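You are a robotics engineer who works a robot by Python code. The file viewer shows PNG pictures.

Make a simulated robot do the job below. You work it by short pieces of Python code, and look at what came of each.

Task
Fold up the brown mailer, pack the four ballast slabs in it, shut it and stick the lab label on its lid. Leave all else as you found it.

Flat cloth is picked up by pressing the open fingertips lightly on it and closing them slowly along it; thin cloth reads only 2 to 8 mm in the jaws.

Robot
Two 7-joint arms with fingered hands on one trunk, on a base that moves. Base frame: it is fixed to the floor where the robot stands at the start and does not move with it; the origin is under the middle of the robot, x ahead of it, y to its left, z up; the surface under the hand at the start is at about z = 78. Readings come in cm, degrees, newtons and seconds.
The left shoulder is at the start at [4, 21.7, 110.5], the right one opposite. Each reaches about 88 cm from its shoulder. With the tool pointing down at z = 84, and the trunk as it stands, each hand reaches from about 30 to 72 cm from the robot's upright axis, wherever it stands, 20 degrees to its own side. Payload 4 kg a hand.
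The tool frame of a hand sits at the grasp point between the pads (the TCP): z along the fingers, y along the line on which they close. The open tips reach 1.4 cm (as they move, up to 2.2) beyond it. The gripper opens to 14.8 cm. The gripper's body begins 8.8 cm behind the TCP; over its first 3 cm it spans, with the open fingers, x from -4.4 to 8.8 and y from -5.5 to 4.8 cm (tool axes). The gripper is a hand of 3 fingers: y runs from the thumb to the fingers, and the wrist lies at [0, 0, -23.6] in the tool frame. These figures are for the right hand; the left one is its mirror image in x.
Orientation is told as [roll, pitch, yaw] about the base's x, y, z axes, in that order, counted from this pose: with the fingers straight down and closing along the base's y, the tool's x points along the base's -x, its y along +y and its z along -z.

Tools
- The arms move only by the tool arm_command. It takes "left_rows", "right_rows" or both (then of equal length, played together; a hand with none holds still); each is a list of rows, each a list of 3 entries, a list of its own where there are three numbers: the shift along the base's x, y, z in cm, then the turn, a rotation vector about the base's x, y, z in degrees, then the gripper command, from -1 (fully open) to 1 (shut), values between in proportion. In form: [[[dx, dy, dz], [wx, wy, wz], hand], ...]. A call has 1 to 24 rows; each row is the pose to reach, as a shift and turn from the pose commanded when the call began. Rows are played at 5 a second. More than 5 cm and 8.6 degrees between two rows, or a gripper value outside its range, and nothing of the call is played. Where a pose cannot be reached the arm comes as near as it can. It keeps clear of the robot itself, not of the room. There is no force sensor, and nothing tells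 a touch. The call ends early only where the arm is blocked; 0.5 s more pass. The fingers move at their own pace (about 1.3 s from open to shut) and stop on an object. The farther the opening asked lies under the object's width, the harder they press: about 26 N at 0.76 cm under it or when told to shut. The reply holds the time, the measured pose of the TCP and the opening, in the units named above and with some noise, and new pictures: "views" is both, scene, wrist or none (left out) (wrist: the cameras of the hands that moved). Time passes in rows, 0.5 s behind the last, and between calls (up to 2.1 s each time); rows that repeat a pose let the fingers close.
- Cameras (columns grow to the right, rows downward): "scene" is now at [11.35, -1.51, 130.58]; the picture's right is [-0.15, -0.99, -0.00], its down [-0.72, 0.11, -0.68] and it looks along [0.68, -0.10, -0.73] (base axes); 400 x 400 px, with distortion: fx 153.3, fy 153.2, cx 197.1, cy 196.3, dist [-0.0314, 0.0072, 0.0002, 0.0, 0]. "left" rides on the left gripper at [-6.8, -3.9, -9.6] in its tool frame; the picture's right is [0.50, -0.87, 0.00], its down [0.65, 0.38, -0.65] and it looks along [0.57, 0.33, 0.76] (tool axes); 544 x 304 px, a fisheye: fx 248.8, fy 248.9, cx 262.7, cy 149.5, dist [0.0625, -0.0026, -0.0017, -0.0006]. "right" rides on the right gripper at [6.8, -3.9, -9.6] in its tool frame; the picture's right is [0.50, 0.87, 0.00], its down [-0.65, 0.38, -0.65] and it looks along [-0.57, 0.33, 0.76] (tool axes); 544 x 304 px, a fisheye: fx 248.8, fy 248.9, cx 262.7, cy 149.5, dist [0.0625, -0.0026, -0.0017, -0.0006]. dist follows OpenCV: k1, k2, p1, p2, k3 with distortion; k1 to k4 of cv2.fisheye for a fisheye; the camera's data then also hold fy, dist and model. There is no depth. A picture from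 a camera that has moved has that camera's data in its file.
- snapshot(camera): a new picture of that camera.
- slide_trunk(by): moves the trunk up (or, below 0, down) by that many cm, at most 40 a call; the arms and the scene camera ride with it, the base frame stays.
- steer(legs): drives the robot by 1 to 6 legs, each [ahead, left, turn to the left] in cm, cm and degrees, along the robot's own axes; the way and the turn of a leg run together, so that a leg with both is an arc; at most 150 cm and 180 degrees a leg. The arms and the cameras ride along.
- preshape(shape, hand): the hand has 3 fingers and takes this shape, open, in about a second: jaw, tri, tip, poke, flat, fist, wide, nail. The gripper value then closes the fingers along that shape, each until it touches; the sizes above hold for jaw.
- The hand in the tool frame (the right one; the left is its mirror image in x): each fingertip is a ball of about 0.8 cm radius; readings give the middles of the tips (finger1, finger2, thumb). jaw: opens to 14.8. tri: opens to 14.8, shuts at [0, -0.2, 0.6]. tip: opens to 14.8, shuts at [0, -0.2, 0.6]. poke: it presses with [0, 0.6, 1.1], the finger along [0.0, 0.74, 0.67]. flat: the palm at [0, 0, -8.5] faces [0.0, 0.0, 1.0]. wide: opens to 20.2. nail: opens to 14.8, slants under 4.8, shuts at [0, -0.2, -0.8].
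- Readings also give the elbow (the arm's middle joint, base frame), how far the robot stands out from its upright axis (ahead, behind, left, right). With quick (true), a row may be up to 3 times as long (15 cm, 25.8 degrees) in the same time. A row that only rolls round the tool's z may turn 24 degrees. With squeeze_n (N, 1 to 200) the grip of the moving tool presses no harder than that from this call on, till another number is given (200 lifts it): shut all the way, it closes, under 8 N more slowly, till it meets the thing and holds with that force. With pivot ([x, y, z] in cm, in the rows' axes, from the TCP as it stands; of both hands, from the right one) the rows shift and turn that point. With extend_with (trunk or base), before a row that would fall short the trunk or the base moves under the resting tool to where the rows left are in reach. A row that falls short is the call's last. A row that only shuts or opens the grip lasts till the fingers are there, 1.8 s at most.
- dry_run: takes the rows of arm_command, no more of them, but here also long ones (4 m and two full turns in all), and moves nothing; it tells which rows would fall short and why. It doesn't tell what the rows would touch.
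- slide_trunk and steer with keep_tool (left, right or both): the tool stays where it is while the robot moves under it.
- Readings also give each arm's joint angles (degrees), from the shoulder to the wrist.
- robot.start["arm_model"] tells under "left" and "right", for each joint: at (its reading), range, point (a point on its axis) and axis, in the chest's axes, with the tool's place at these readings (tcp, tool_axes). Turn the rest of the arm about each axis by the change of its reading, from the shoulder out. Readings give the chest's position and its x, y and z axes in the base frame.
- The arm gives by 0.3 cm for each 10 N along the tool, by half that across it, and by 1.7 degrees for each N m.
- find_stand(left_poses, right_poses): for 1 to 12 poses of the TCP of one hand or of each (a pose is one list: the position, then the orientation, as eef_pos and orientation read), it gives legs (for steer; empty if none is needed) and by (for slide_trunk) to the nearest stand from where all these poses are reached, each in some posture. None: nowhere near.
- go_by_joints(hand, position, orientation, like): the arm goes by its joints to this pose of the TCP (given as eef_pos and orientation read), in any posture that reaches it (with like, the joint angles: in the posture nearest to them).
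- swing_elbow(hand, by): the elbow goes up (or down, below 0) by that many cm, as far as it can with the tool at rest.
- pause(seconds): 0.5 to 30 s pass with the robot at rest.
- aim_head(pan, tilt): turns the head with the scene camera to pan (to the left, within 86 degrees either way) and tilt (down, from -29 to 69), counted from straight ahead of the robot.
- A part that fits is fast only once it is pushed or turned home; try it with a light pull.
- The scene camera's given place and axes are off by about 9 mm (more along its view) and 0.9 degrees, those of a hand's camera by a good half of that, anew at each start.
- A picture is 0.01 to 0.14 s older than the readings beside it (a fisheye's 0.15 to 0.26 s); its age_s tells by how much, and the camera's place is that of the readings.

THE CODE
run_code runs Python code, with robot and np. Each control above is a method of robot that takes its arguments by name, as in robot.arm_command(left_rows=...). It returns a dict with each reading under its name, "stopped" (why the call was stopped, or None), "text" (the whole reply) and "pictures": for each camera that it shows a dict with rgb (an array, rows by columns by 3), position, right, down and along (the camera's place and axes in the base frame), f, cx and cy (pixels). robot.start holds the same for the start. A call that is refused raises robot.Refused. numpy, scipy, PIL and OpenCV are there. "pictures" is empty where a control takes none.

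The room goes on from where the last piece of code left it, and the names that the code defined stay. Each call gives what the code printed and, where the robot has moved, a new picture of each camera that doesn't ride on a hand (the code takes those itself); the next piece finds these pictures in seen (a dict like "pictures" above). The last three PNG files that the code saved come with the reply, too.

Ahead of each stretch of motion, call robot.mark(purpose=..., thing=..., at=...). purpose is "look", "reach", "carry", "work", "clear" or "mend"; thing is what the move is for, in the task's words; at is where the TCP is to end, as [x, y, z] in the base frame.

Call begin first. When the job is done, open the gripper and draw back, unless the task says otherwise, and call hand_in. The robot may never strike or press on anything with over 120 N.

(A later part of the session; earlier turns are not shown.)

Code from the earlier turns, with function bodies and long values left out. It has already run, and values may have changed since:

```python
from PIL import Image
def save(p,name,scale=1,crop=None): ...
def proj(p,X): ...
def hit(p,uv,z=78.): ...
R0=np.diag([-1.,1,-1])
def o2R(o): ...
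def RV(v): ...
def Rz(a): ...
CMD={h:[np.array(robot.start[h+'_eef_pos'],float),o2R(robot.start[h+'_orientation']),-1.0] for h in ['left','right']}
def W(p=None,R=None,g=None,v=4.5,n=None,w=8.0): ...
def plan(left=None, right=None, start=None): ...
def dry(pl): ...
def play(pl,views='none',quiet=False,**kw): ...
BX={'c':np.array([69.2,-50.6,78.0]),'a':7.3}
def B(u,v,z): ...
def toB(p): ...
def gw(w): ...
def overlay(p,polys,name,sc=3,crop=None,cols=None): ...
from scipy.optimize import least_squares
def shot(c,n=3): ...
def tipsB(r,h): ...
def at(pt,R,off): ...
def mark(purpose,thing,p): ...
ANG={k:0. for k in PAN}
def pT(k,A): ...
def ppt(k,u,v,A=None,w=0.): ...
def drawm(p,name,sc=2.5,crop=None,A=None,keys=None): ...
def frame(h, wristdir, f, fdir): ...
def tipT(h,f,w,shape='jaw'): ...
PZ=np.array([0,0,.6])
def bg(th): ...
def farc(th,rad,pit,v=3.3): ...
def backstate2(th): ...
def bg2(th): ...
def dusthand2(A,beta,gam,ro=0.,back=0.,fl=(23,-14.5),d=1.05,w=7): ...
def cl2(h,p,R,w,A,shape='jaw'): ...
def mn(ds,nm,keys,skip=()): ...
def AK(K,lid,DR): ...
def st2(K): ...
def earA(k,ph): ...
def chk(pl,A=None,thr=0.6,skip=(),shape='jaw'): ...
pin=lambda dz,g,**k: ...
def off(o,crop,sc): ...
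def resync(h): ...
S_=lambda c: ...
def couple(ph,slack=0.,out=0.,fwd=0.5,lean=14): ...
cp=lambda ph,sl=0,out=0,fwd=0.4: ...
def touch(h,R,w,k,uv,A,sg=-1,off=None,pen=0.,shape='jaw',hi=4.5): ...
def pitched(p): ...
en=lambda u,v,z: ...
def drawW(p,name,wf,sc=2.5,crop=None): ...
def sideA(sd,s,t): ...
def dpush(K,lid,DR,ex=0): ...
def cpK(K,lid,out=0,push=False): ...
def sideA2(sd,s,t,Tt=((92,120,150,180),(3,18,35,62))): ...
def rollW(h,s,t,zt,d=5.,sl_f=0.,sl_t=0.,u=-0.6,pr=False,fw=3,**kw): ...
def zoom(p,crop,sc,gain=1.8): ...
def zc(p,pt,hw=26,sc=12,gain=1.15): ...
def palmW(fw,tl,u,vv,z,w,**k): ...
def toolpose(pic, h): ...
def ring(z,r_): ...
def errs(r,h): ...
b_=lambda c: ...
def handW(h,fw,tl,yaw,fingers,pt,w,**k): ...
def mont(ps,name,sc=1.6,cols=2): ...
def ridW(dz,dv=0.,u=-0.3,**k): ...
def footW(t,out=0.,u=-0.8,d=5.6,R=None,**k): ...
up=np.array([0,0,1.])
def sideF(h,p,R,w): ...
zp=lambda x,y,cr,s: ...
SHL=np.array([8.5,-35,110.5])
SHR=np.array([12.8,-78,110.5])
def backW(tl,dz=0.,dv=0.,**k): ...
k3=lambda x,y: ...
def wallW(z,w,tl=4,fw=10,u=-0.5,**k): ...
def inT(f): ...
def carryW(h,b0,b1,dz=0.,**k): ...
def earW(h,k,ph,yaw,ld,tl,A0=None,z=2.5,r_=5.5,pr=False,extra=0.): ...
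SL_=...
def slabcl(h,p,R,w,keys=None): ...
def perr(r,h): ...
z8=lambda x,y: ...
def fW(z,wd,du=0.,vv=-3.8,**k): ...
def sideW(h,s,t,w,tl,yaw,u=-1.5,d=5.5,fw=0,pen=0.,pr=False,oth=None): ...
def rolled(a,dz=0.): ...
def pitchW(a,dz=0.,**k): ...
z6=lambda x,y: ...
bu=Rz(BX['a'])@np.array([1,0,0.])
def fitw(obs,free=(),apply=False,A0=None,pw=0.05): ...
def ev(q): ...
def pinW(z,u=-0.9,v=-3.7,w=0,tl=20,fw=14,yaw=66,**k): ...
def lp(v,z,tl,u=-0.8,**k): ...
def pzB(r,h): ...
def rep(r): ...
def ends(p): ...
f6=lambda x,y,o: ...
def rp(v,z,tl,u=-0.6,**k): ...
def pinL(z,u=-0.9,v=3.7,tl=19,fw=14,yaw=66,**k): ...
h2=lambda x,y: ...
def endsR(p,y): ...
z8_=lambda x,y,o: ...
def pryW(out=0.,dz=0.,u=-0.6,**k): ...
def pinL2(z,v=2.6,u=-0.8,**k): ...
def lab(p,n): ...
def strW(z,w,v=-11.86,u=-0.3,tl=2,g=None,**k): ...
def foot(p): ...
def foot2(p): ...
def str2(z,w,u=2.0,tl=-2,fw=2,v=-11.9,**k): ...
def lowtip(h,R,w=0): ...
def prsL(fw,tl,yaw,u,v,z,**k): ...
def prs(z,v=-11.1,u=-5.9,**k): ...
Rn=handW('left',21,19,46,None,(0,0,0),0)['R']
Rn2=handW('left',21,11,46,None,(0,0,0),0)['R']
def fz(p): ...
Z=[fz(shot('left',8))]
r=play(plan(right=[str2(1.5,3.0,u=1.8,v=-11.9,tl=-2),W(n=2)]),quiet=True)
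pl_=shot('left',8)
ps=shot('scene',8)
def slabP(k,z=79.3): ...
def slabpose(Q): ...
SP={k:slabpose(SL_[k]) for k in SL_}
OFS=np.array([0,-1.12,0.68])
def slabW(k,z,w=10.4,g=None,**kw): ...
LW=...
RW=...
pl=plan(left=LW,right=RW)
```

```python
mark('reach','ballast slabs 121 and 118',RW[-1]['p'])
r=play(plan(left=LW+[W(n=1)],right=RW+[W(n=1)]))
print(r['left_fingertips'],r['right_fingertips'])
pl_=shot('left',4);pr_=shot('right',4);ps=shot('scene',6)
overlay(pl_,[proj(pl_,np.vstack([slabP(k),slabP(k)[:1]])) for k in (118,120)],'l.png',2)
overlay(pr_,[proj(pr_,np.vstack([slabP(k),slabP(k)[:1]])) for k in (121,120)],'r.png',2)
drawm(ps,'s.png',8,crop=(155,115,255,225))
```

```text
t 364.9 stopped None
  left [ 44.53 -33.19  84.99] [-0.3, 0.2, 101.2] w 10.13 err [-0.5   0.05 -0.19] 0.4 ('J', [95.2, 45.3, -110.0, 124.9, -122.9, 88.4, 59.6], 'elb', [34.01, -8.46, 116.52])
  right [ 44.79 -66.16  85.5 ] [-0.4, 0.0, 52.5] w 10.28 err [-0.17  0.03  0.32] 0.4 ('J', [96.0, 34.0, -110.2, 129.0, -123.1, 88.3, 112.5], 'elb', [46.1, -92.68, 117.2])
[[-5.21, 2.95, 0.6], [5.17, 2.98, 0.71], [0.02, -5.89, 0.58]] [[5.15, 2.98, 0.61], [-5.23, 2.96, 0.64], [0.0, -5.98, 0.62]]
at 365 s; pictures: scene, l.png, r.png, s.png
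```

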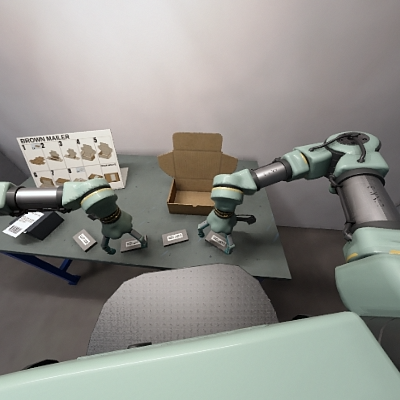

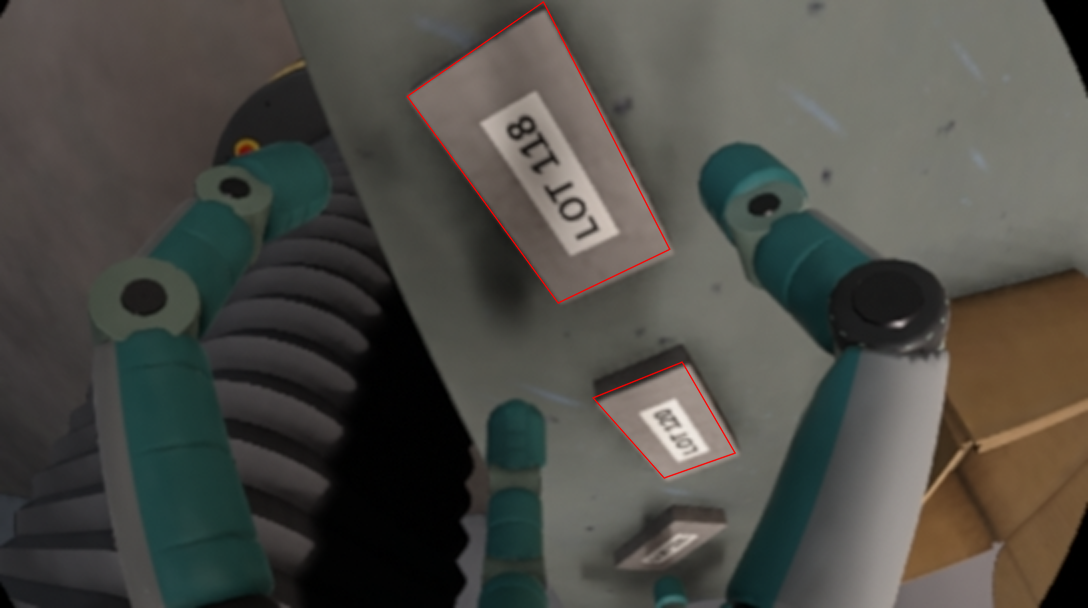

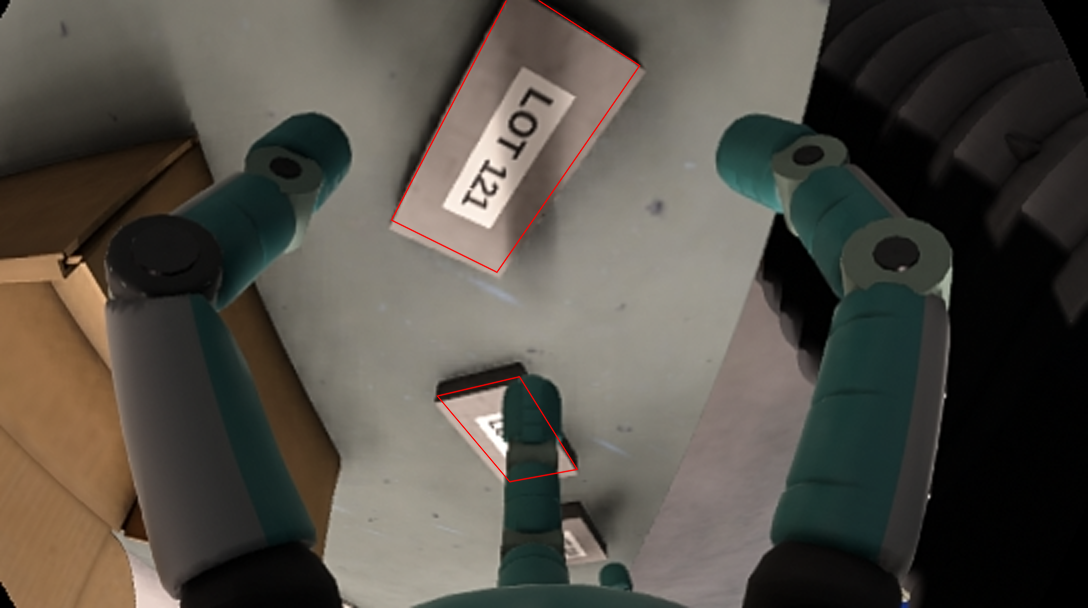

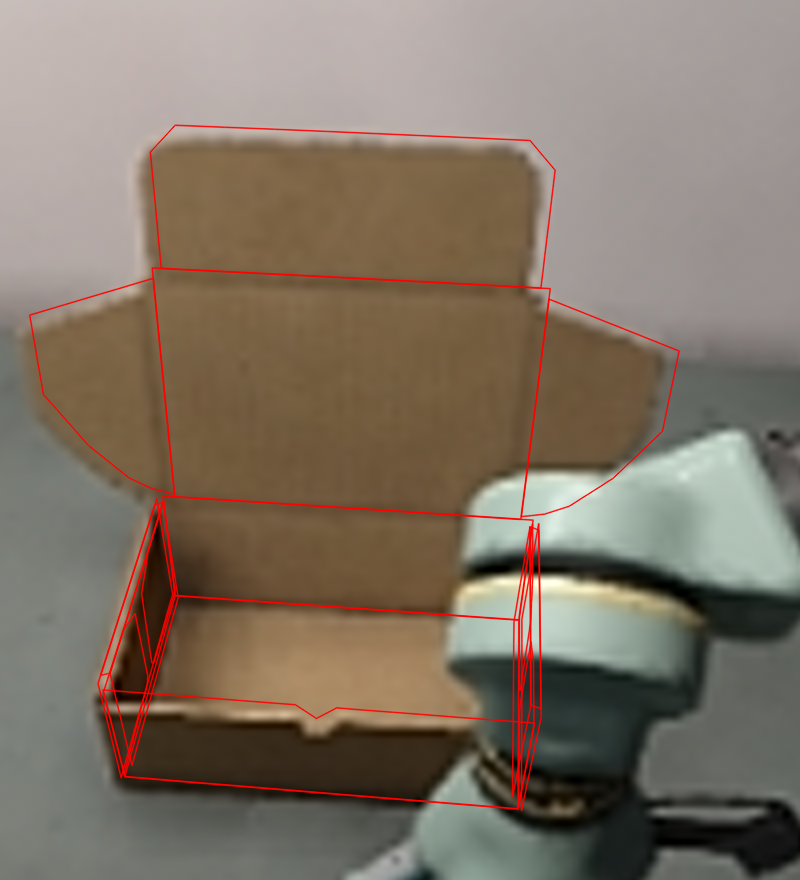

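```python
for h in ('left','right'): CMD[h][0]=np.array(r[h+'_eef_pos'])
q118=hit(pl_,np.array([h2(408,96),h2(543,8),h2(667,247),h2(558,300)])-0.25,79.3);print(np.round(q118,2),slabpose(q118))
q121=hit(pr_,np.array([h2(645,69),h2(500,278),h2(390,227)])-0.25,79.3);print(np.round(q121,2),np.linalg.norm(q121[0]-q121[1]),np.linalg.norm(q121[1]-q121[2]))
print(np.round(hit(pl_,np.array([h2(594,382),h2(681,346)])-0.25,78),2),np.round(hit(pl_,np.array([h2(595,399),h2(685,363),h2(737,453),h2(667,478)])-0.25,79.3),2))
drawm(pr_,'r.png',2);drawm(pl_,'l.png',2)
overlay(ps,[proj(ps,np.vstack([slabP(k),slabP(k)[:1]])) for k in SL_],'s.png',7,(60,215,245,262))
```

```text
[[ 42.73 -28.82  79.3 ]
 [ 47.54 -27.69  79.3 ]
 [ 49.43 -37.19  79.3 ]
 [ 44.75 -38.38  79.3 ]] (array([ 46.11, -33.02]), np.float64(101.57973518903474), np.float64(9.728775712907892), np.float64(4.882630953366121))
[[ 40.81 -69.15  79.3 ]
 [ 46.91 -61.06  79.3 ]
 [ 50.84 -64.17  79.3 ]] 10.13764132717834 5.0186234285277775
[[ 44.7  -45.42  78.  ]
 [ 49.41 -44.28  78.  ]] [[ 44.68 -45.17  79.3 ]
 [ 49.34 -44.05  79.3 ]
 [ 51.75 -53.72  79.3 ]
 [ 47.2  -54.86  79.3 ]]
at 365 s; pictures: r.png, l.png, s.png
```

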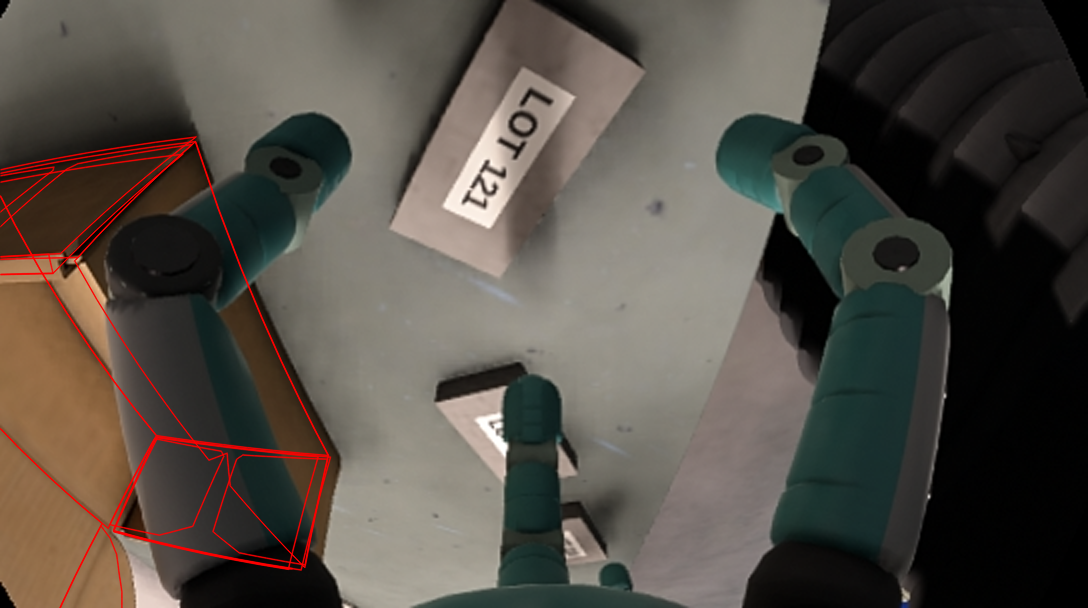

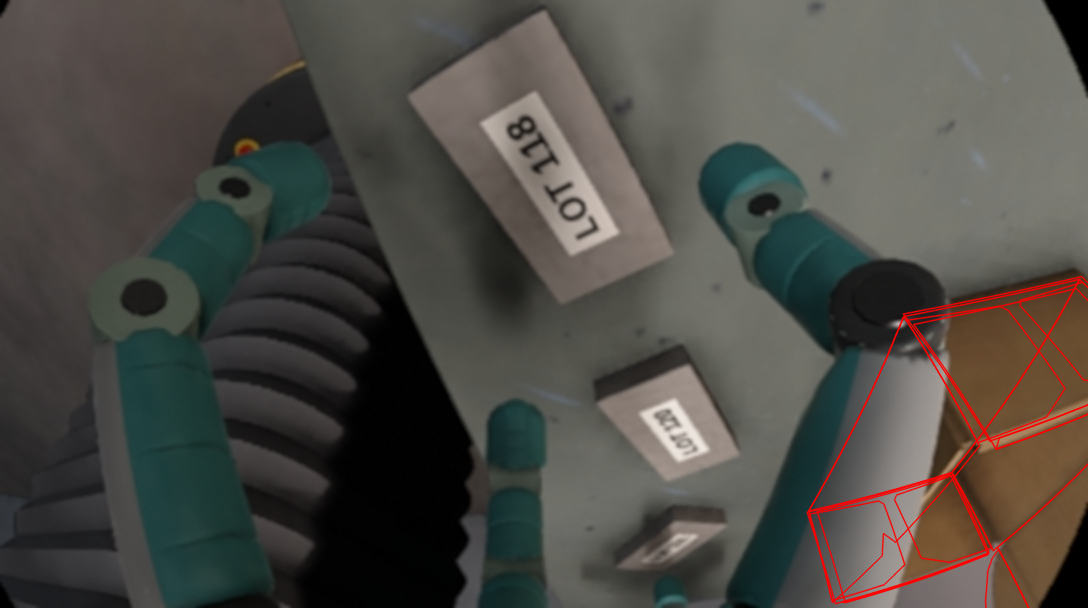

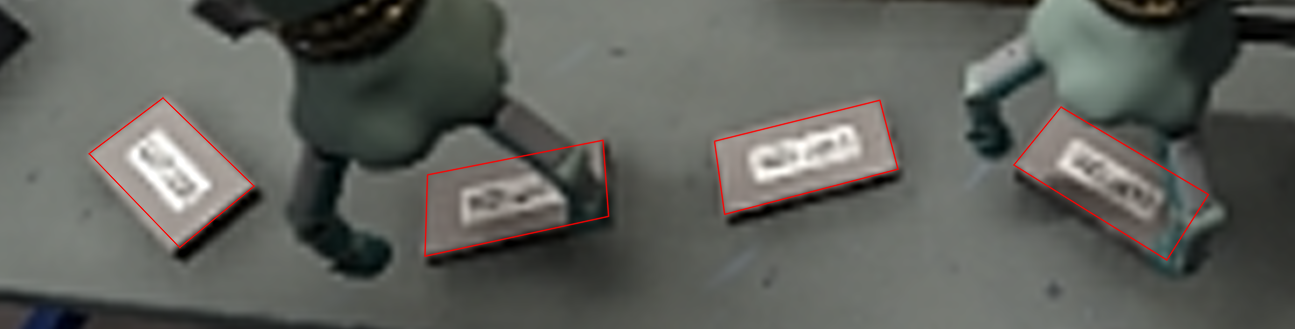

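```python
s8=lambda x,y:(155+x/8,115+y/8)
oS=[('F',-7.7,11.55,-.125,s8(116,783)),('F',-15.97,11.55,0,s8(99,706)),('F',-14.9,0,0,s8(319,735)),('lid',31.2,10.8,0,s8(143,286)),('lid',31.2,-10.8,0,s8(537,292)),('base',7.58,11.03,.125,s8(171,603))]
oR=[('F',-7.7,11.55,-.125,h2(341,459)),('SR',-7.8,-11.75,-.125,h2(195,139)),('SR',-7.8,-20.1,0,h2(64,259))]
oL=[('SL',-7.8,20.1,0,h2(976,443)),('SL',7.8,11.75,-.125,h2(1078,270))]
A1=fitw([(ps,oS),(pr_,oR),(pl_,oL)],['F','lid'],apply=True)
SP[118]=(np.array([46.1,-32.95]),101.5);SP[121]=(np.array([45.8,-66.72]),52.6);SP[120]=(np.array([48.2,-49.35]),103.7)
mark('reach','ballast slabs 121 and 118',slabW(121,0.92)['p'])
r=play(plan(left=[slabW(118,2.0),slabW(118,0.95)],right=[slabW(121,2.0),slabW(121,0.95)]),quiet=True)
errs(r,'left');errs(r,'right')
if not r['stopped']:
    r=play(plan(left=[slabW(118,0.95,g=1)],right=[slabW(121,0.95,g=1)]))
    print(r['left_fingertips'],r['right_fingertips'])
    pl_=shot('left');pr_=shot('right');mont([pl_,pr_],'m.png',1.6,1)
```

```text
pose [ 67.37 -58.39] -6.41 {'F': 83.4, 'lid': -0.1} dz [ 0.08  0.12 -0.04] res [ 0.4  0.7 -0.4  0.2 -0.8 -0.5 -1.  -0.8  0.3  0.3  0.1  0.  -0.  -0.1  1.1 -0.6 -0.6  0.2  0.3  0.2  0.2 -0.4]
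err box [ 0.34  0.08 -0.11] rot [-0.4 -0.3 -0.3]
err box [ 0.03 -0.03 -0.15] rot [-0.2 -0.2 -0.2]
t 369.6 stopped None
  left [ 45.3  -33.13  79.53] [-0.2, 0.2, 101.2] w 6.68 err [ 0.3   0.04 -0.1 ] 0.4 ('J', [91.7, 43.3, -113.8, 121.0, -125.3, 82.8, 61.4], 'elb', [34.74, -9.3, 113.39])
  right [ 44.94 -66.09  79.44] [-0.3, 0.1, 52.4] w 5.7 err [ 0.03 -0.05 -0.19] 0.4 ('J', [91.3, 32.6, -114.2, 126.2, -128.2, 84.1, 114.7], 'elb', [46.5, -92.18, 113.1])
[[-3.55, 2.05, 0.52], [3.64, 2.14, 0.45], [0.04, -4.1, 0.67]] [[1.41, 1.63, 0.06], [-1.3, 1.66, -0.03], [0.0, -4.28, 0.58]]
at 370 s; pictures: scene, m.png
```

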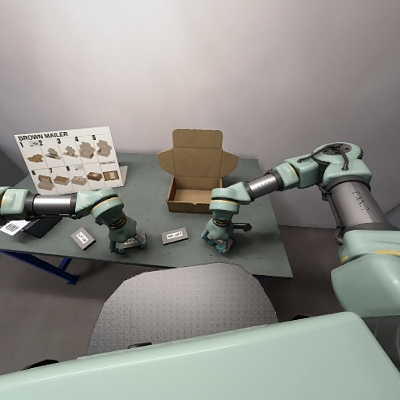

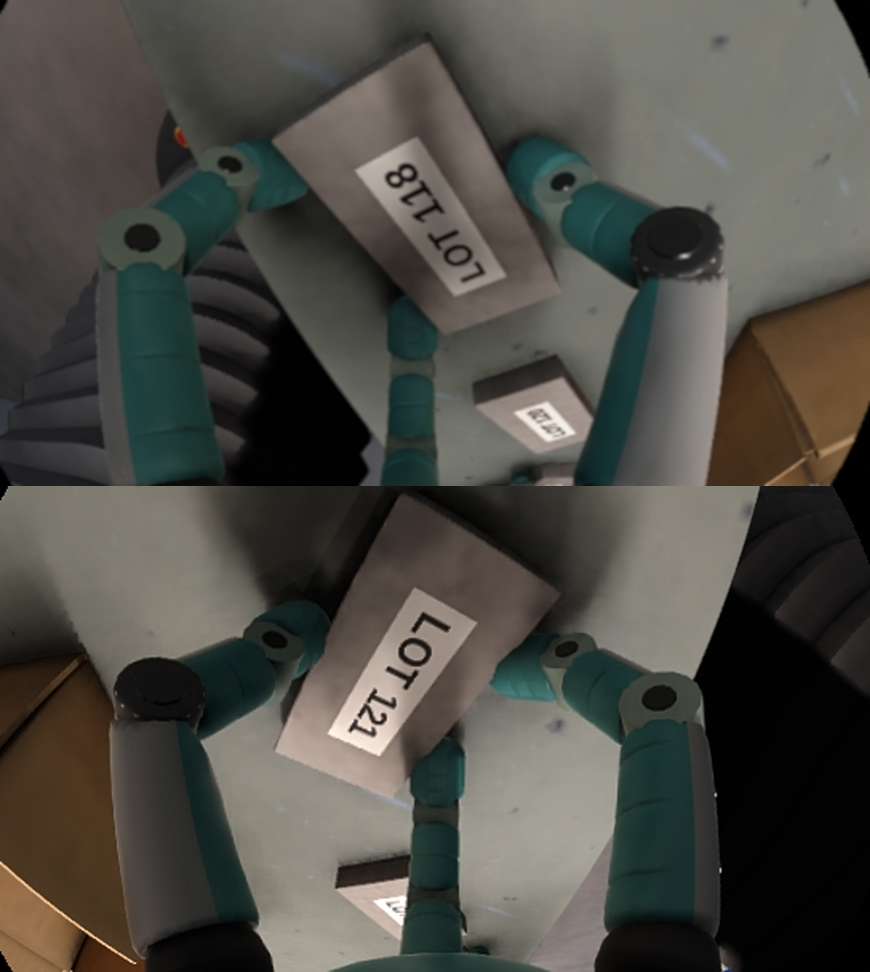

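```python
def boxW(z,u=-0.6,v=0.,g=1,of=None,R=None,**k):
    R=Rz(BX['a']+90)@R0 if R is None else R;return W(B(u,v,z)-R@(OFS if of is None else of),R,g,**k)
RW=[slabW(121,4.0,g=1,v=3),W(B(-18,-8,11.5),Rz(62)@R0),W(B(-10,-3,13.3),Rz(78)@R0),boxW(12.0)]
pl=plan(right=RW);chk(pl,thr=1.0);d=dry(pl)
mark('carry','ballast slab 121',boxW(1.3)['p'])
r=play(plan(right=RW+[W(n=1)]));print(r['right_fingertips'])
pr_=shot('right',8);save(pr_,'r0.png',2);drawm(pr_,'r.png',2)
```

```text
9 rows; every row is in reach
right fingertips at the last pose, as now bent (base frame): [[63.8, -59.5, 90.7], [64.1, -56.8, 90.7], [70.0, -58.8, 90.2]]
t 373.0 stopped None
  left [ 45.35 -33.12  79.48] [-0.4, 0.3, 101.1] w 5.67 err [ 0.35  0.05 -0.15] 0.6 ('J', [91.6, 43.4, -113.8, 121.4, -125.8, 82.7, 61.7], 'elb', [34.64, -9.05, 113.16])
  right [ 65.94 -58.43  90.44] [-0.2, 0.1, 83.5] w 5.21 err [ 0.28 -0.23 -0.24] 0.2 ('J', [101.5, 13.6, -110.8, 71.1, -101.0, 91.9, 38.3], 'elb', [48.94, -80.43, 119.95])
[[0.61, 1.68, -0.1], [-0.64, 1.73, -0.09], [0.0, -4.16, 0.58]]
at 373 s; pictures: scene, r0.png, r.png
```

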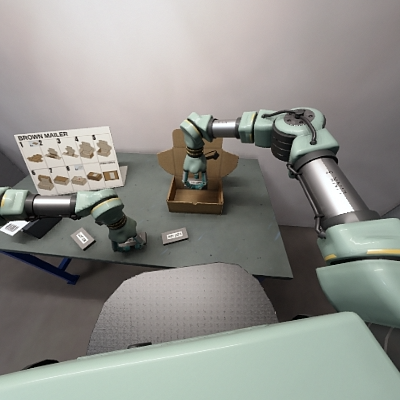

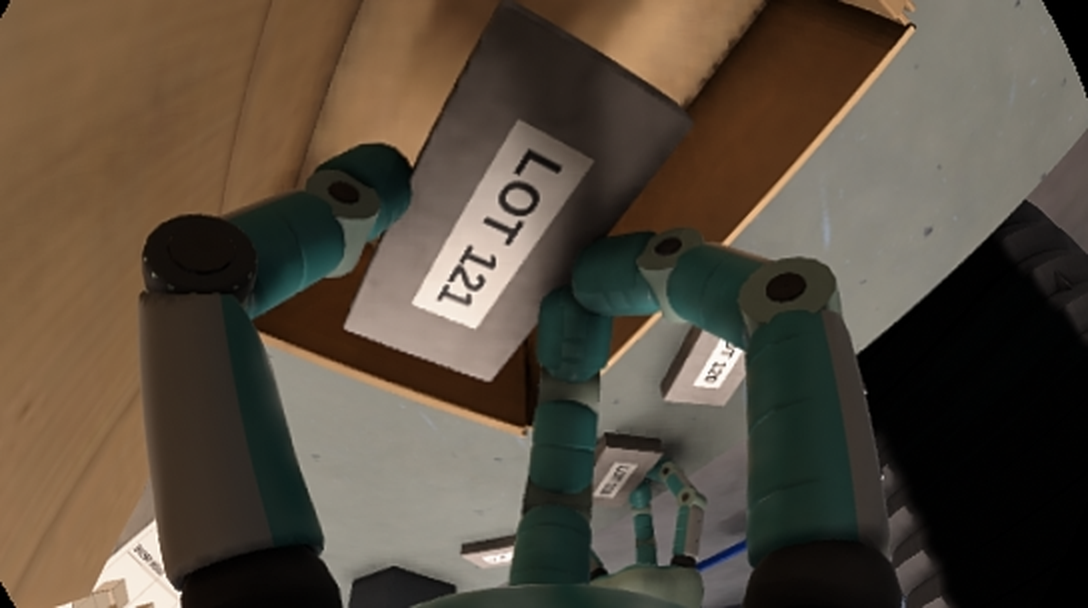

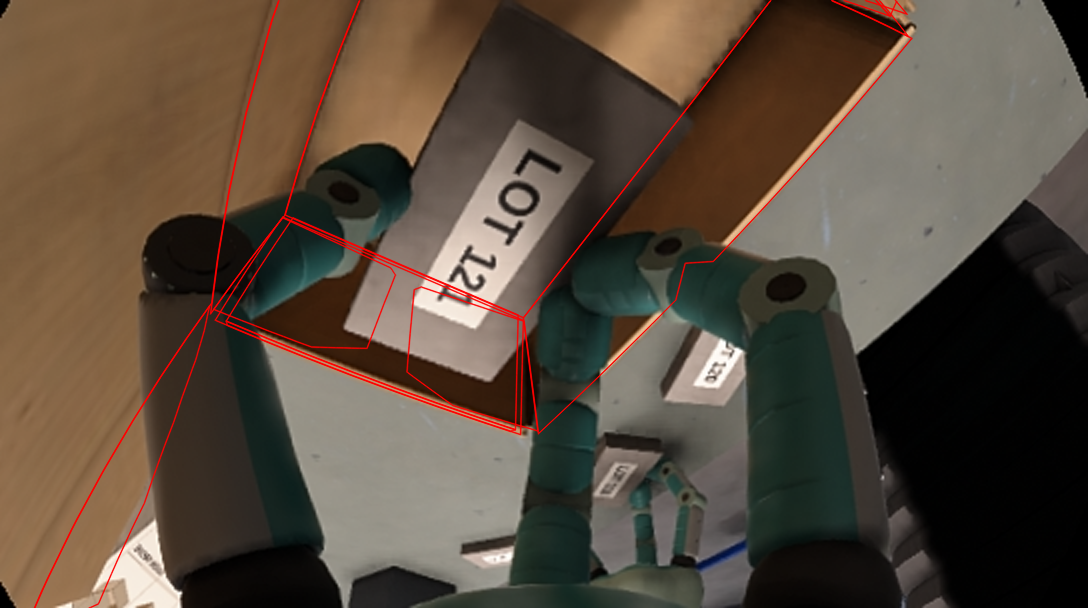

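```python
def slabfit(p,r,h,pts,L=10.0,Wd=4.9):
    R=o2R(r[h+'_orientation']);P=np.array(r[h+'_eef_pos'])
    def f(q):
        Rs=RV(q[3:]);X=np.array([P+R@(q[:3]+Rs@np.array([sx*L/2,sy*Wd/2,0])) for sx,sy,_ in pts])
        return (proj(p,X)-np.array([w for *_,w in pts])+0.5).ravel()
    so=least_squares(f,[0,-1.1,0,0,0,0]);print('top centre (tool)',np.round(so.x[:3],2),'rot',np.round(so.x[3:],1),'res',np.round(so.fun,1));return so.x
q=slabfit(pr_,r,'right',[(1,-1,h2(504,3)),(1,1,h2(693,123)),(-1,1,h2(490,381)),(-1,-1,h2(343,328))])
Image.fromarray(zoom(pr_,(160,0,360,200),5,1.8)).save('z.png')
```

```text
top centre (tool) [ 0.13 -1.31 -0.01] rot [ 1.1 -1.3  0.1] res [-0.1  0.4  0.4 -0.5 -0.8  0.1  0.4  0. ]
at 373 s; pictures: z.png
```

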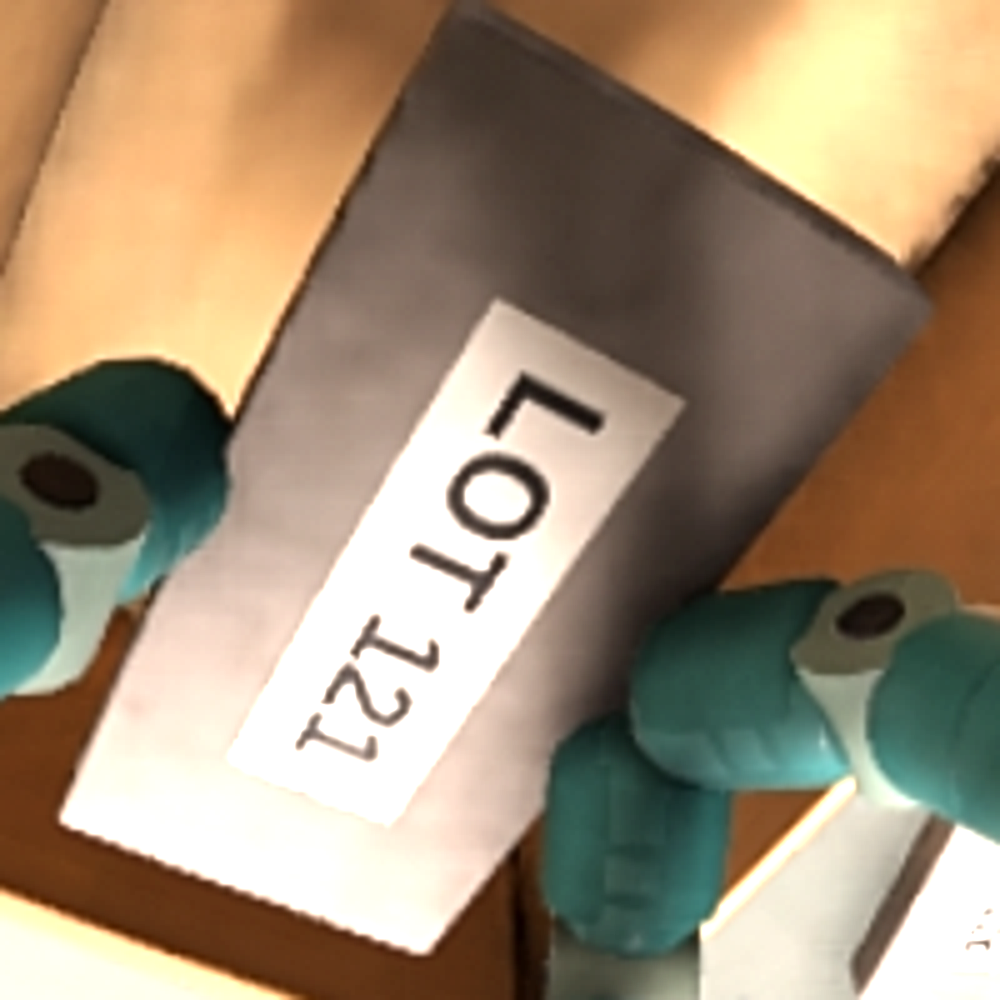

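```python
of=np.array([0.13,-1.31,0.])
mark('carry','ballast slab 121',boxW(1.9,of=of)['p'])
r=play(plan(right=[boxW(3.2,of=of,u=-0.7,v=0.15),boxW(1.95,of=of,u=-0.7,v=0.15)],left=[W(g=gw(7.6)),W(slabW(118,0.98)['p']-0.25*bu,g=gw(6.1))]),quiet=True)
errs(r,'right');print(r['right_fingertips'],r['left_fingertips'],np.round(toB(np.array(r['right_eef_pos'])),2))
pr_=shot('right',10);save(pr_,'r.png',2)
c=proj(pr_,np.array([B(0,11.0,0.4)]))[0].astype(int);Image.fromarray(zoom(pr_,(c[0]-80,c[1]-40,c[0]+80,c[1]+45),7,3)).save('z.png')
```

```text
err box [ 0.14 -0.14  0.2 ] rot [-0.1 -0.1 -0.1]
[[0.61, 1.68, -0.1], [-0.64, 1.73, -0.09], [0.0, -4.16, 0.58]] [[-1.82, 1.79, 0.18], [1.87, 1.71, 0.24], [0.01, -4.65, 0.59]] [-1.87  0.14  2.15]
at 375 s; pictures: scene, r.png, z.png
```

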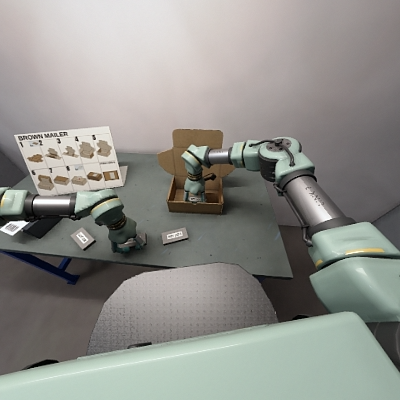

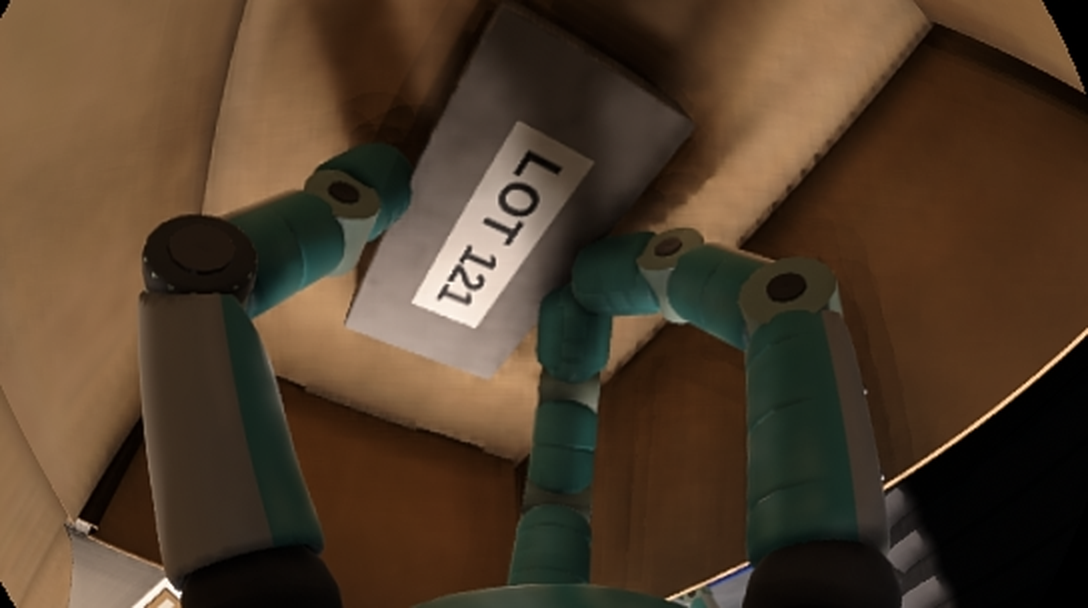

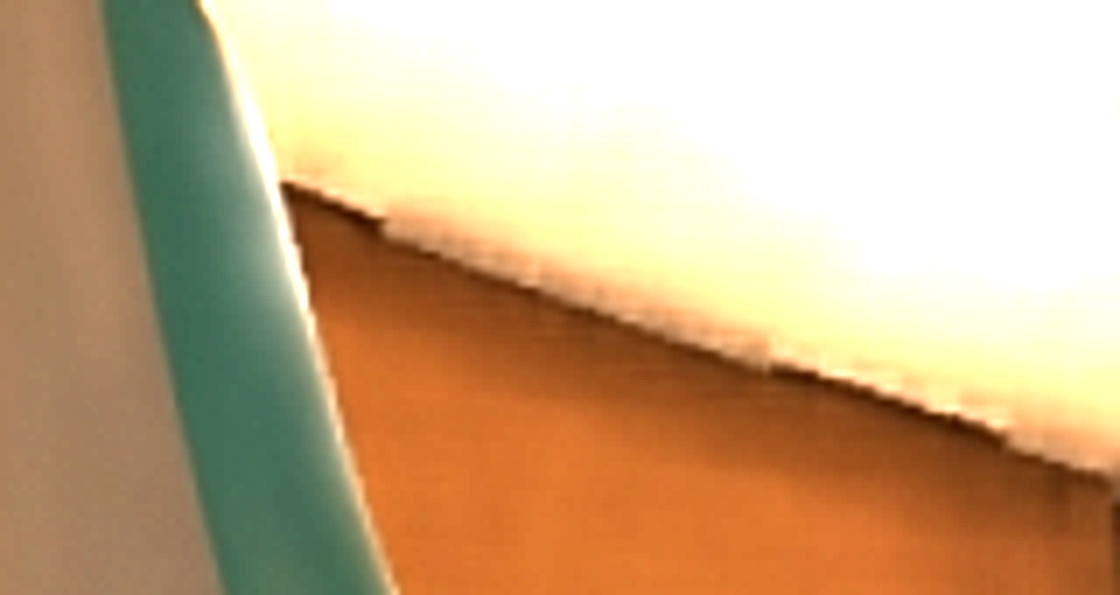

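```python
p0=CMD['right'][0].copy()
RW=[W(p0+0.1*up,g=gw(9.0),n=2),W(n=1),W(p0+10.5*up,g=gw(9.0)),W(B(-12,4,13),Rz(95)@R0,gw(10.4)),slabW(120,6.5)]
pL=slabW(118,0.98)['p']-0.25*bu
LW=[W(pL,g=gw(9.2),n=2),W(n=1),W(g=gw(6.1)),W(),W()]
pl=plan(right=RW,left=LW);chk(pl,thr=1.0,skip=('table','base'));d=dry(pl)
```

```text
12 rows; every row is in reach
left fingertips at the last pose, as now bent (base frame): [[43.0, -31.8, 79.4], [43.8, -35.4, 79.4], [49.6, -32.2, 79.0]]
right fingertips at the last pose, as now bent (base frame): [[45.6, -50.7, 85.3], [45.3, -49.5, 85.3], [51.2, -48.7, 84.7]]
at 375 s; pictures: scene
```

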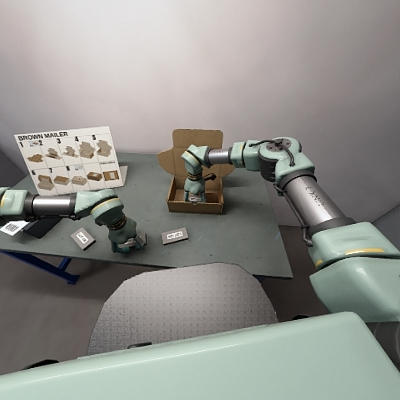

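```python
mark('clear','ballast slab 121',p0+10.5*up)
r=play(plan(right=RW[:3],left=LW[:3]),quiet=True)
if not r['stopped']:
    print(r['left_fingertips'],r['right_fingertips'])
    pr0_=shot('right',3)
    mark('reach','ballast slab 120',slabW(120,0.95)['p'])
    r=play(plan(right=RW[3:]+[slabW(120,2.2)]),quiet=True);errs(r,'right');print(r['left_fingertips'],r['left_grip_width'])
    pr_=shot('right',3)
    overlay(pr_,[proj(pr_,np.vstack([slabP(k,79.45),slabP(k,79.45)[:1]])) for k in (120,)],'r.png',2);drawm(pr0_,'r0.png',2,keys=['base','F','K'])
```

```text
[[-1.68, 1.75, 0.24], [1.64, 1.77, 0.1], [0.0, -4.19, 0.63]] [[4.52, 2.67, 0.63], [-4.61, 2.6, 0.62], [-0.05, -5.28, 0.58]]
err box [0.17 0.03 0.33] rot [-0.1 -0.3  0.1]
[[-2.91, 2.04, 0.47], [2.93, 2.01, 0.54], [0.0, -4.19, 0.63]] 6.12
at 381 s; pictures: scene, r.png, r0.png
```

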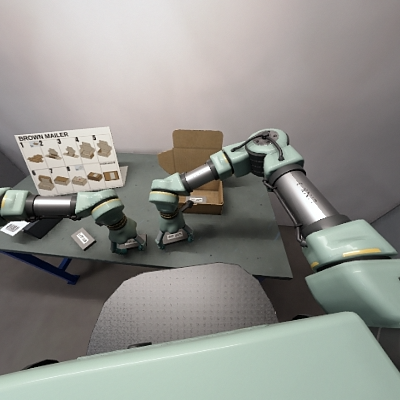

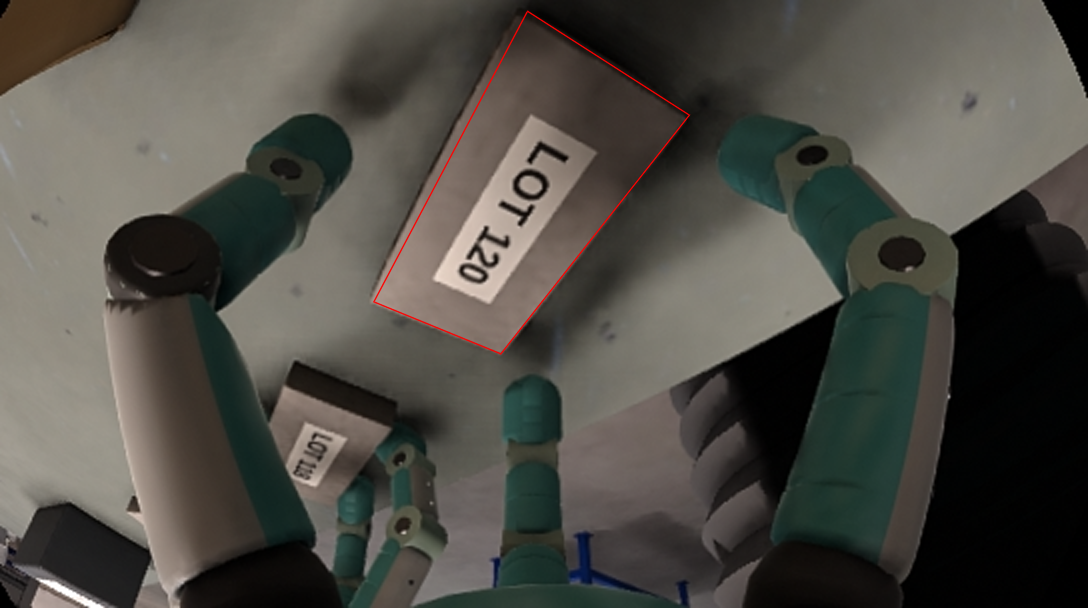

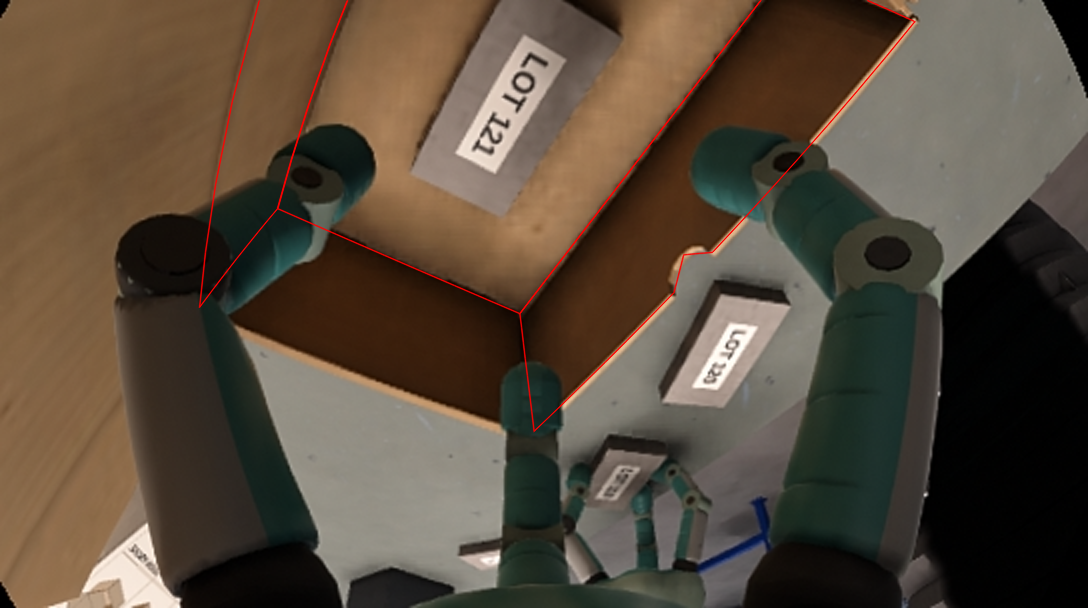

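```python
GS=gw(5.95)
r=play(plan(right=[slabW(120,1.0),W(n=1)]),quiet=True);errs(r,'right')
r=play(plan(right=[W(g=GS)]),quiet=True);print(r['right_fingertips'],r['right_grip_width'])
mark('carry','ballast slab 120',boxW(2.8)['p'])
RW=[slabW(120,4.0,g=GS,v=3),W(B(-18,6,11.8),Rz(97)@R0),W(B(-10,3,13.3),Rz(88)@R0),boxW(11.5,g=GS,u=-0.7,v=0.15)]
pl=plan(right=RW);chk(pl,thr=1.0)
r=play(plan(right=RW+[W(n=1)]));print(r['right_fingertips'])
pr_=shot('right',6);save(pr_,'r.png',2)
```

```text
err box [ 0.29 -0.05  0.22] rot [-0.2 -0.3  0. ]
[[2.74, 1.64, 0.45], [-2.69, 1.74, 0.48], [0.01, -4.4, 0.63]] 6.32
t 385.8 stopped None
  left [ 44.98 -33.36  79.45] [-0.5, 0.3, 101.3] w 6.19 err [ 0.22 -0.23 -0.21] 0.6 ('J', [91.4, 43.5, -113.8, 121.7, -126.0, 82.7, 62.2], 'elb', [34.56, -9.15, 113.49])
  right [ 65.8  -58.32  90.36] [-0.2, 0.2, 83.9] w 6.13 err [ 0.22 -0.28  0.18] 0.4 ('J', [101.3, 13.8, -111.0, 72.2, -101.1, 91.0, 39.3], 'elb', [49.04, -80.3, 119.88])
[[2.46, 1.83, 0.49], [-2.51, 1.84, 0.42], [0.0, -4.31, 0.59]]
at 386 s; pictures: scene, r.png
```

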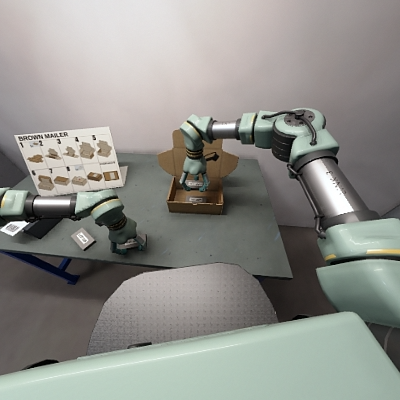

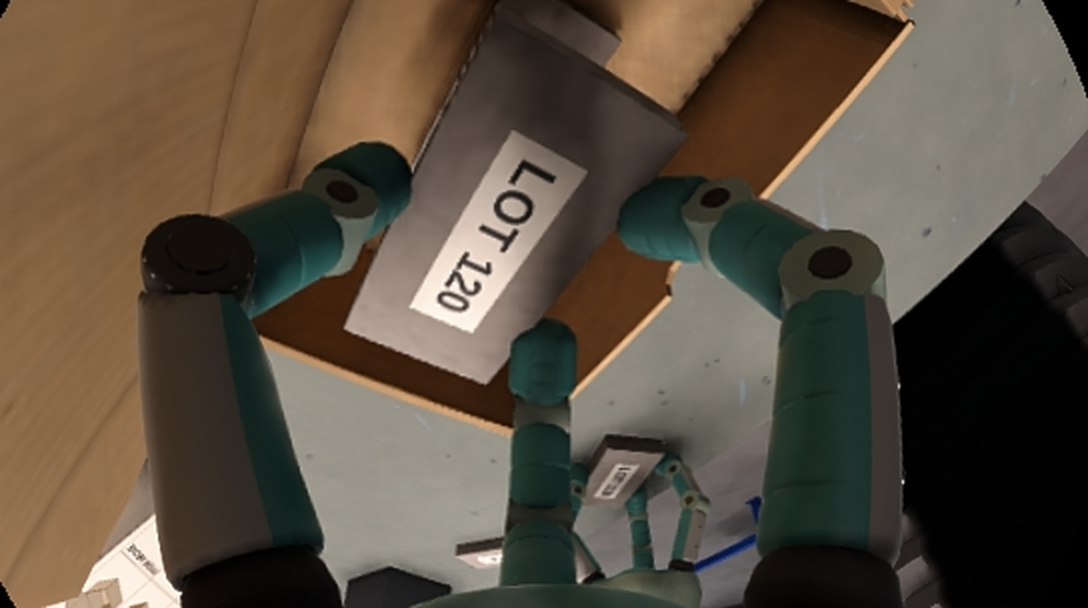

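```python
q120=slabfit(pr_,r,'right',[(1,-1,h2(499,14)),(1,1,h2(686,133)),(-1,1,h2(486,384)),(-1,-1,h2(345,328))])
def lidA(beta,dl=0,dr=None,tk=0):
    A=dict(ANG);A.update(lid=90-A['K']+beta,DL=dl,DR=dl if dr is None else dr,tuck=tk);return A
def flapW(h,beta,phi,fw,tl,w,d=5.8,hh_=10.2,back=0.,g=None,yo=0,**k):
    m=1 if h=='right' else -1;key='DR' if m>0 else 'DL';A=lidA(beta,phi)
    pt=ppt(key,16.1+hh_,-m*(10.8+d),A);Rf=pT(key,A)[0];n=Rf@np.array([0,0,1.])      # n: inner face normal
    wd=RV([0,-fw,0])@RV([m*tl,0,0])@np.array([0,0,1.]);R=frame(h,wd,'f2',n)
    of=(tipT(h,'f2',w)+(tipT(h,'f1',w)+tipT(h,'th',w))/2)/2
    return W(at(pt+wd*back,R,of),R,gw(w) if g is None else g,**k)
FL=[(0,0,22,12),(0,23,22,14),(0,46,22,16),(0,69,22,18),(0,92,22,20),(14,92,24,22),(28,92,28,24),(42,92,34,25)]
for b,ph,fw,tl in FL:
    A=lidA(b,ph);o=[]
    for h in ('left','right'):
        x=flapW(h,b,ph,fw,tl,0.9);ds,nn=cl2(h,x['p'],x['R'],0.9,A);sd='L' if h=='left' else 'R'
        o+=[np.round(toB(x['p']),1),mn(ds,nn,['lid','tuck']),mn(ds,nn,['D'+sd],('f1tip','f2tip','thtip')),mn(ds,nn,['F','T'+sd,'S'+sd]),round(np.linalg.norm(x['p']-23.6*x['R'][:,2]-(SHL if h=='left' else SHR)),1)]
    print(b,ph,*o[:5],o[9])
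d=dry(plan(right=[W(B(-4,-8,24),Rz(110)@R0)]+[flapW('right',b,ph,fw,tl,0.9,w_=0) if False else flapW('right',b,ph,fw,tl,0.9) for b,ph,fw,tl in FL]))
```

```text
top centre (tool) [-0.16 -0.99  0.47] rot [-1.2 -1.1  0.1] res [-0.1  0.6  0.4 -0.6 -0.3  0.2 -0.1 -0.2]
0 0 [ 8.1 16.8 19.5] (2.4, 'lid:thL2') (0.0, 'DL:thL1') (10.0, 'TL:f2tip') 61.4 52.3
0 23 [ 5.8 16.4 19.5] (3.4, 'lid:thL2') (0.2, 'DL:thL1') (9.8, 'TL:f2tip') 59.2 50.1
0 46 [ 3.8 15.2 19.4] (3.7, 'lid:thL1') (0.4, 'DL:thL1') (9.4, 'TL:f2tip') 57.2 48.2
0 69 [ 2.5 13.3 19.4] (3.7, 'lid:thL1') (0.6, 'DL:thL1') (8.9, 'TL:f1tip') 55.8 47.0
0 92 [ 2.  11.  19.3] (3.5, 'lid:thL1') (0.4, 'DL:f2L1') (8.4, 'TL:f1tip') 55.3 46.7
14 92 [-0.3 11.  17.6] (3.2, 'lid:thL1') (0.4, 'DL:f2L1') (6.6, 'TL:f1tip') 52.2 43.5
28 92 [-2.2 11.  15.3] (3.1, 'lid:thL2') (0.4, 'DL:f2L1') (4.3, 'TL:f1tip') 49.0 40.1
42 92 [-3.4 11.  12.7] (3.0, 'tuck:body') (0.3, 'DL:f2L1') (1.6, 'TL:f1tip') 46.0 37.0
24 rows; every row is in reach
right fingertips at the last pose, as now bent (base frame): [[60.8, -69.7, 88.4], [62.4, -66.1, 91.3], [66.4, -71.3, 91.5]]
at 386 s; pictures: scene
```

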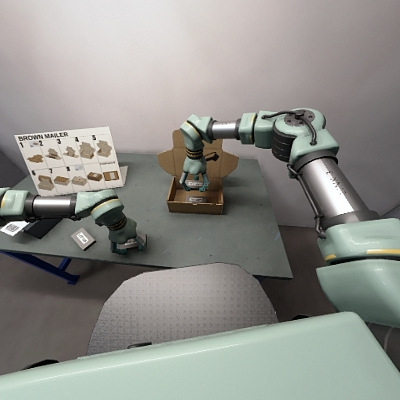

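```python
c121=hit(pr0_,np.array([h2(412,174),h2(503,217),h2(622,37)])-0.25,79.85);cc=toB((c121[0]+c121[2])/2);print(np.round([toB(x) for x in c121],2),np.round(cc,2))
of=np.array([-0.16,-1.15,0.4]);STK=cc[:2].copy()
mark('carry','ballast slab 120',boxW(3.3,of=of,u=STK[0],v=STK[1])['p'])
r=play(plan(right=[boxW(4.3,of=of,g=GS,u=STK[0]-0.2,v=STK[1]+0.2),boxW(3.1,of=of,g=GS,u=STK[0]-0.2,v=STK[1]+0.2),W(n=1)]),quiet=True)
errs(r,'right');print(np.round(toB(np.array(r['right_eef_pos'])+o2R(r['right_orientation'])@of),2))
pr_=shot('right',3);save(pr_,'r.png',2)
p0=CMD['right'][0].copy()
hovR=flapW('right',0,0,22,12,5.0,back=7.0)
RW=[W(p0+0.15*up,g=gw(9.0),n=2),W(n=1),W(p0+9.5*up,g=gw(9.0)),W(B(-4,-9,19),Rz(100)@R0,gw(7)),W(B(-1,-17,25),hovR['R'],gw(5)),hovR]
LW=[W(),W(),W(),slabW(118,5.0,g=gw(6.1)),W(B(-16,12,12),Rz(95)@R0),W(B(-9,5,13.5),Rz(88)@R0),boxW(11.5,g=gw(6.1),u=STK[0],v=STK[1])]
pl=plan(right=RW,left=LW);chk(pl,A=lidA(-2.5),thr=1.0,skip=('table','base'));d=dry(pl)
```

```text
[[ 1.64  5.21  1.85]
 [-3.21  5.2   1.85]
 [-3.18 -4.85  1.85]] [-0.77  0.18  1.85]
err box [0.17 0.01 0.06] rot [-0.2 -0.4  0.1]
[-0.8   0.4   3.17]
20 rows; every row is in reach
left fingertips at the last pose, as now bent (base frame): [[64.2, -54.8, 89.6], [63.5, -60.7, 89.6], [70.0, -58.5, 89.6]]
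right fingertips at the last pose, as now bent (base frame): [[72.3, -80.3, 103.5], [68.6, -77.0, 102.5], [73.9, -74.0, 105.2]]
at 387 s; pictures: scene, r.png
```

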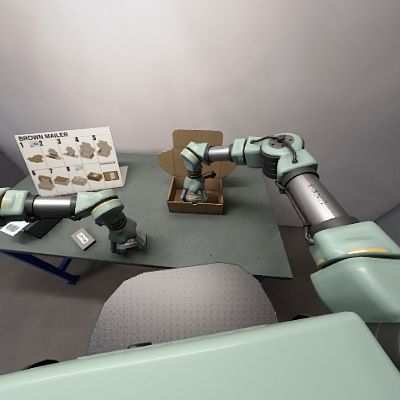

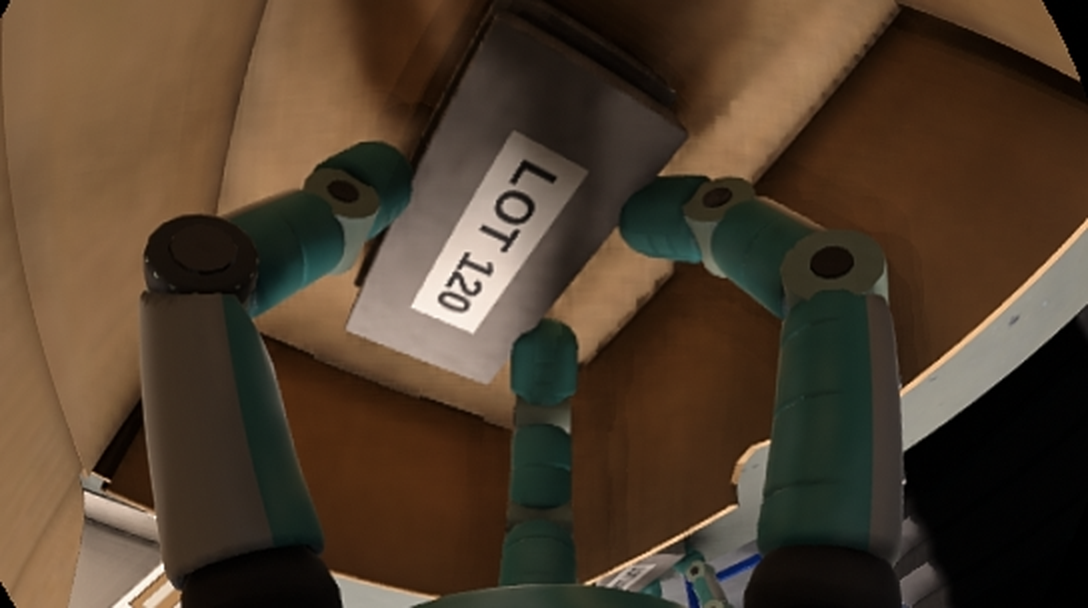

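```python
mark('clear','ballast slab 120',p0+9.5*up)
r=play(plan(right=RW[:3],left=LW[:3]),quiet=True)
if not r['stopped']:
    mark('carry','ballast slab 118',boxW(4.8,u=STK[0],v=STK[1])['p'])
    r=play(plan(right=RW[3:]+[W()],left=LW[3:]+[W(n=1)]));print(r['left_fingertips'])
    pl_=shot('left',4);save(pl_,'l.png',2);pr_=shot('right',4);drawm(pr_,'r.png',2,A=lidA(-2.5))
```

```text
t 394.7 stopped None
  left [ 65.85 -58.19  90.16] [-0.4, -0.1, 83.7] w 6.13 err [ 0.34 -0.19 -0.02] 0.4 ('J', [97.1, -7.7, -106.9, 49.2, -103.0, 97.1, 13.2], 'elb', [44.85, -39.13, 117.33])
  right [ 71.29 -77.31 104.09] [-22.7, 11.5, 138.9] w 4.95 err [-0.03 -0.11  0.01] 0.4 ('J', [116.5, 45.5, -110.5, 90.1, -104.7, 77.7, -24.0], 'elb', [40.31, -99.5, 125.36])
[[-3.0, 2.11, 0.61], [2.96, 2.08, 0.55], [-0.02, -4.08, 0.6]]
at 395 s; pictures: scene, l.png, r.png
```

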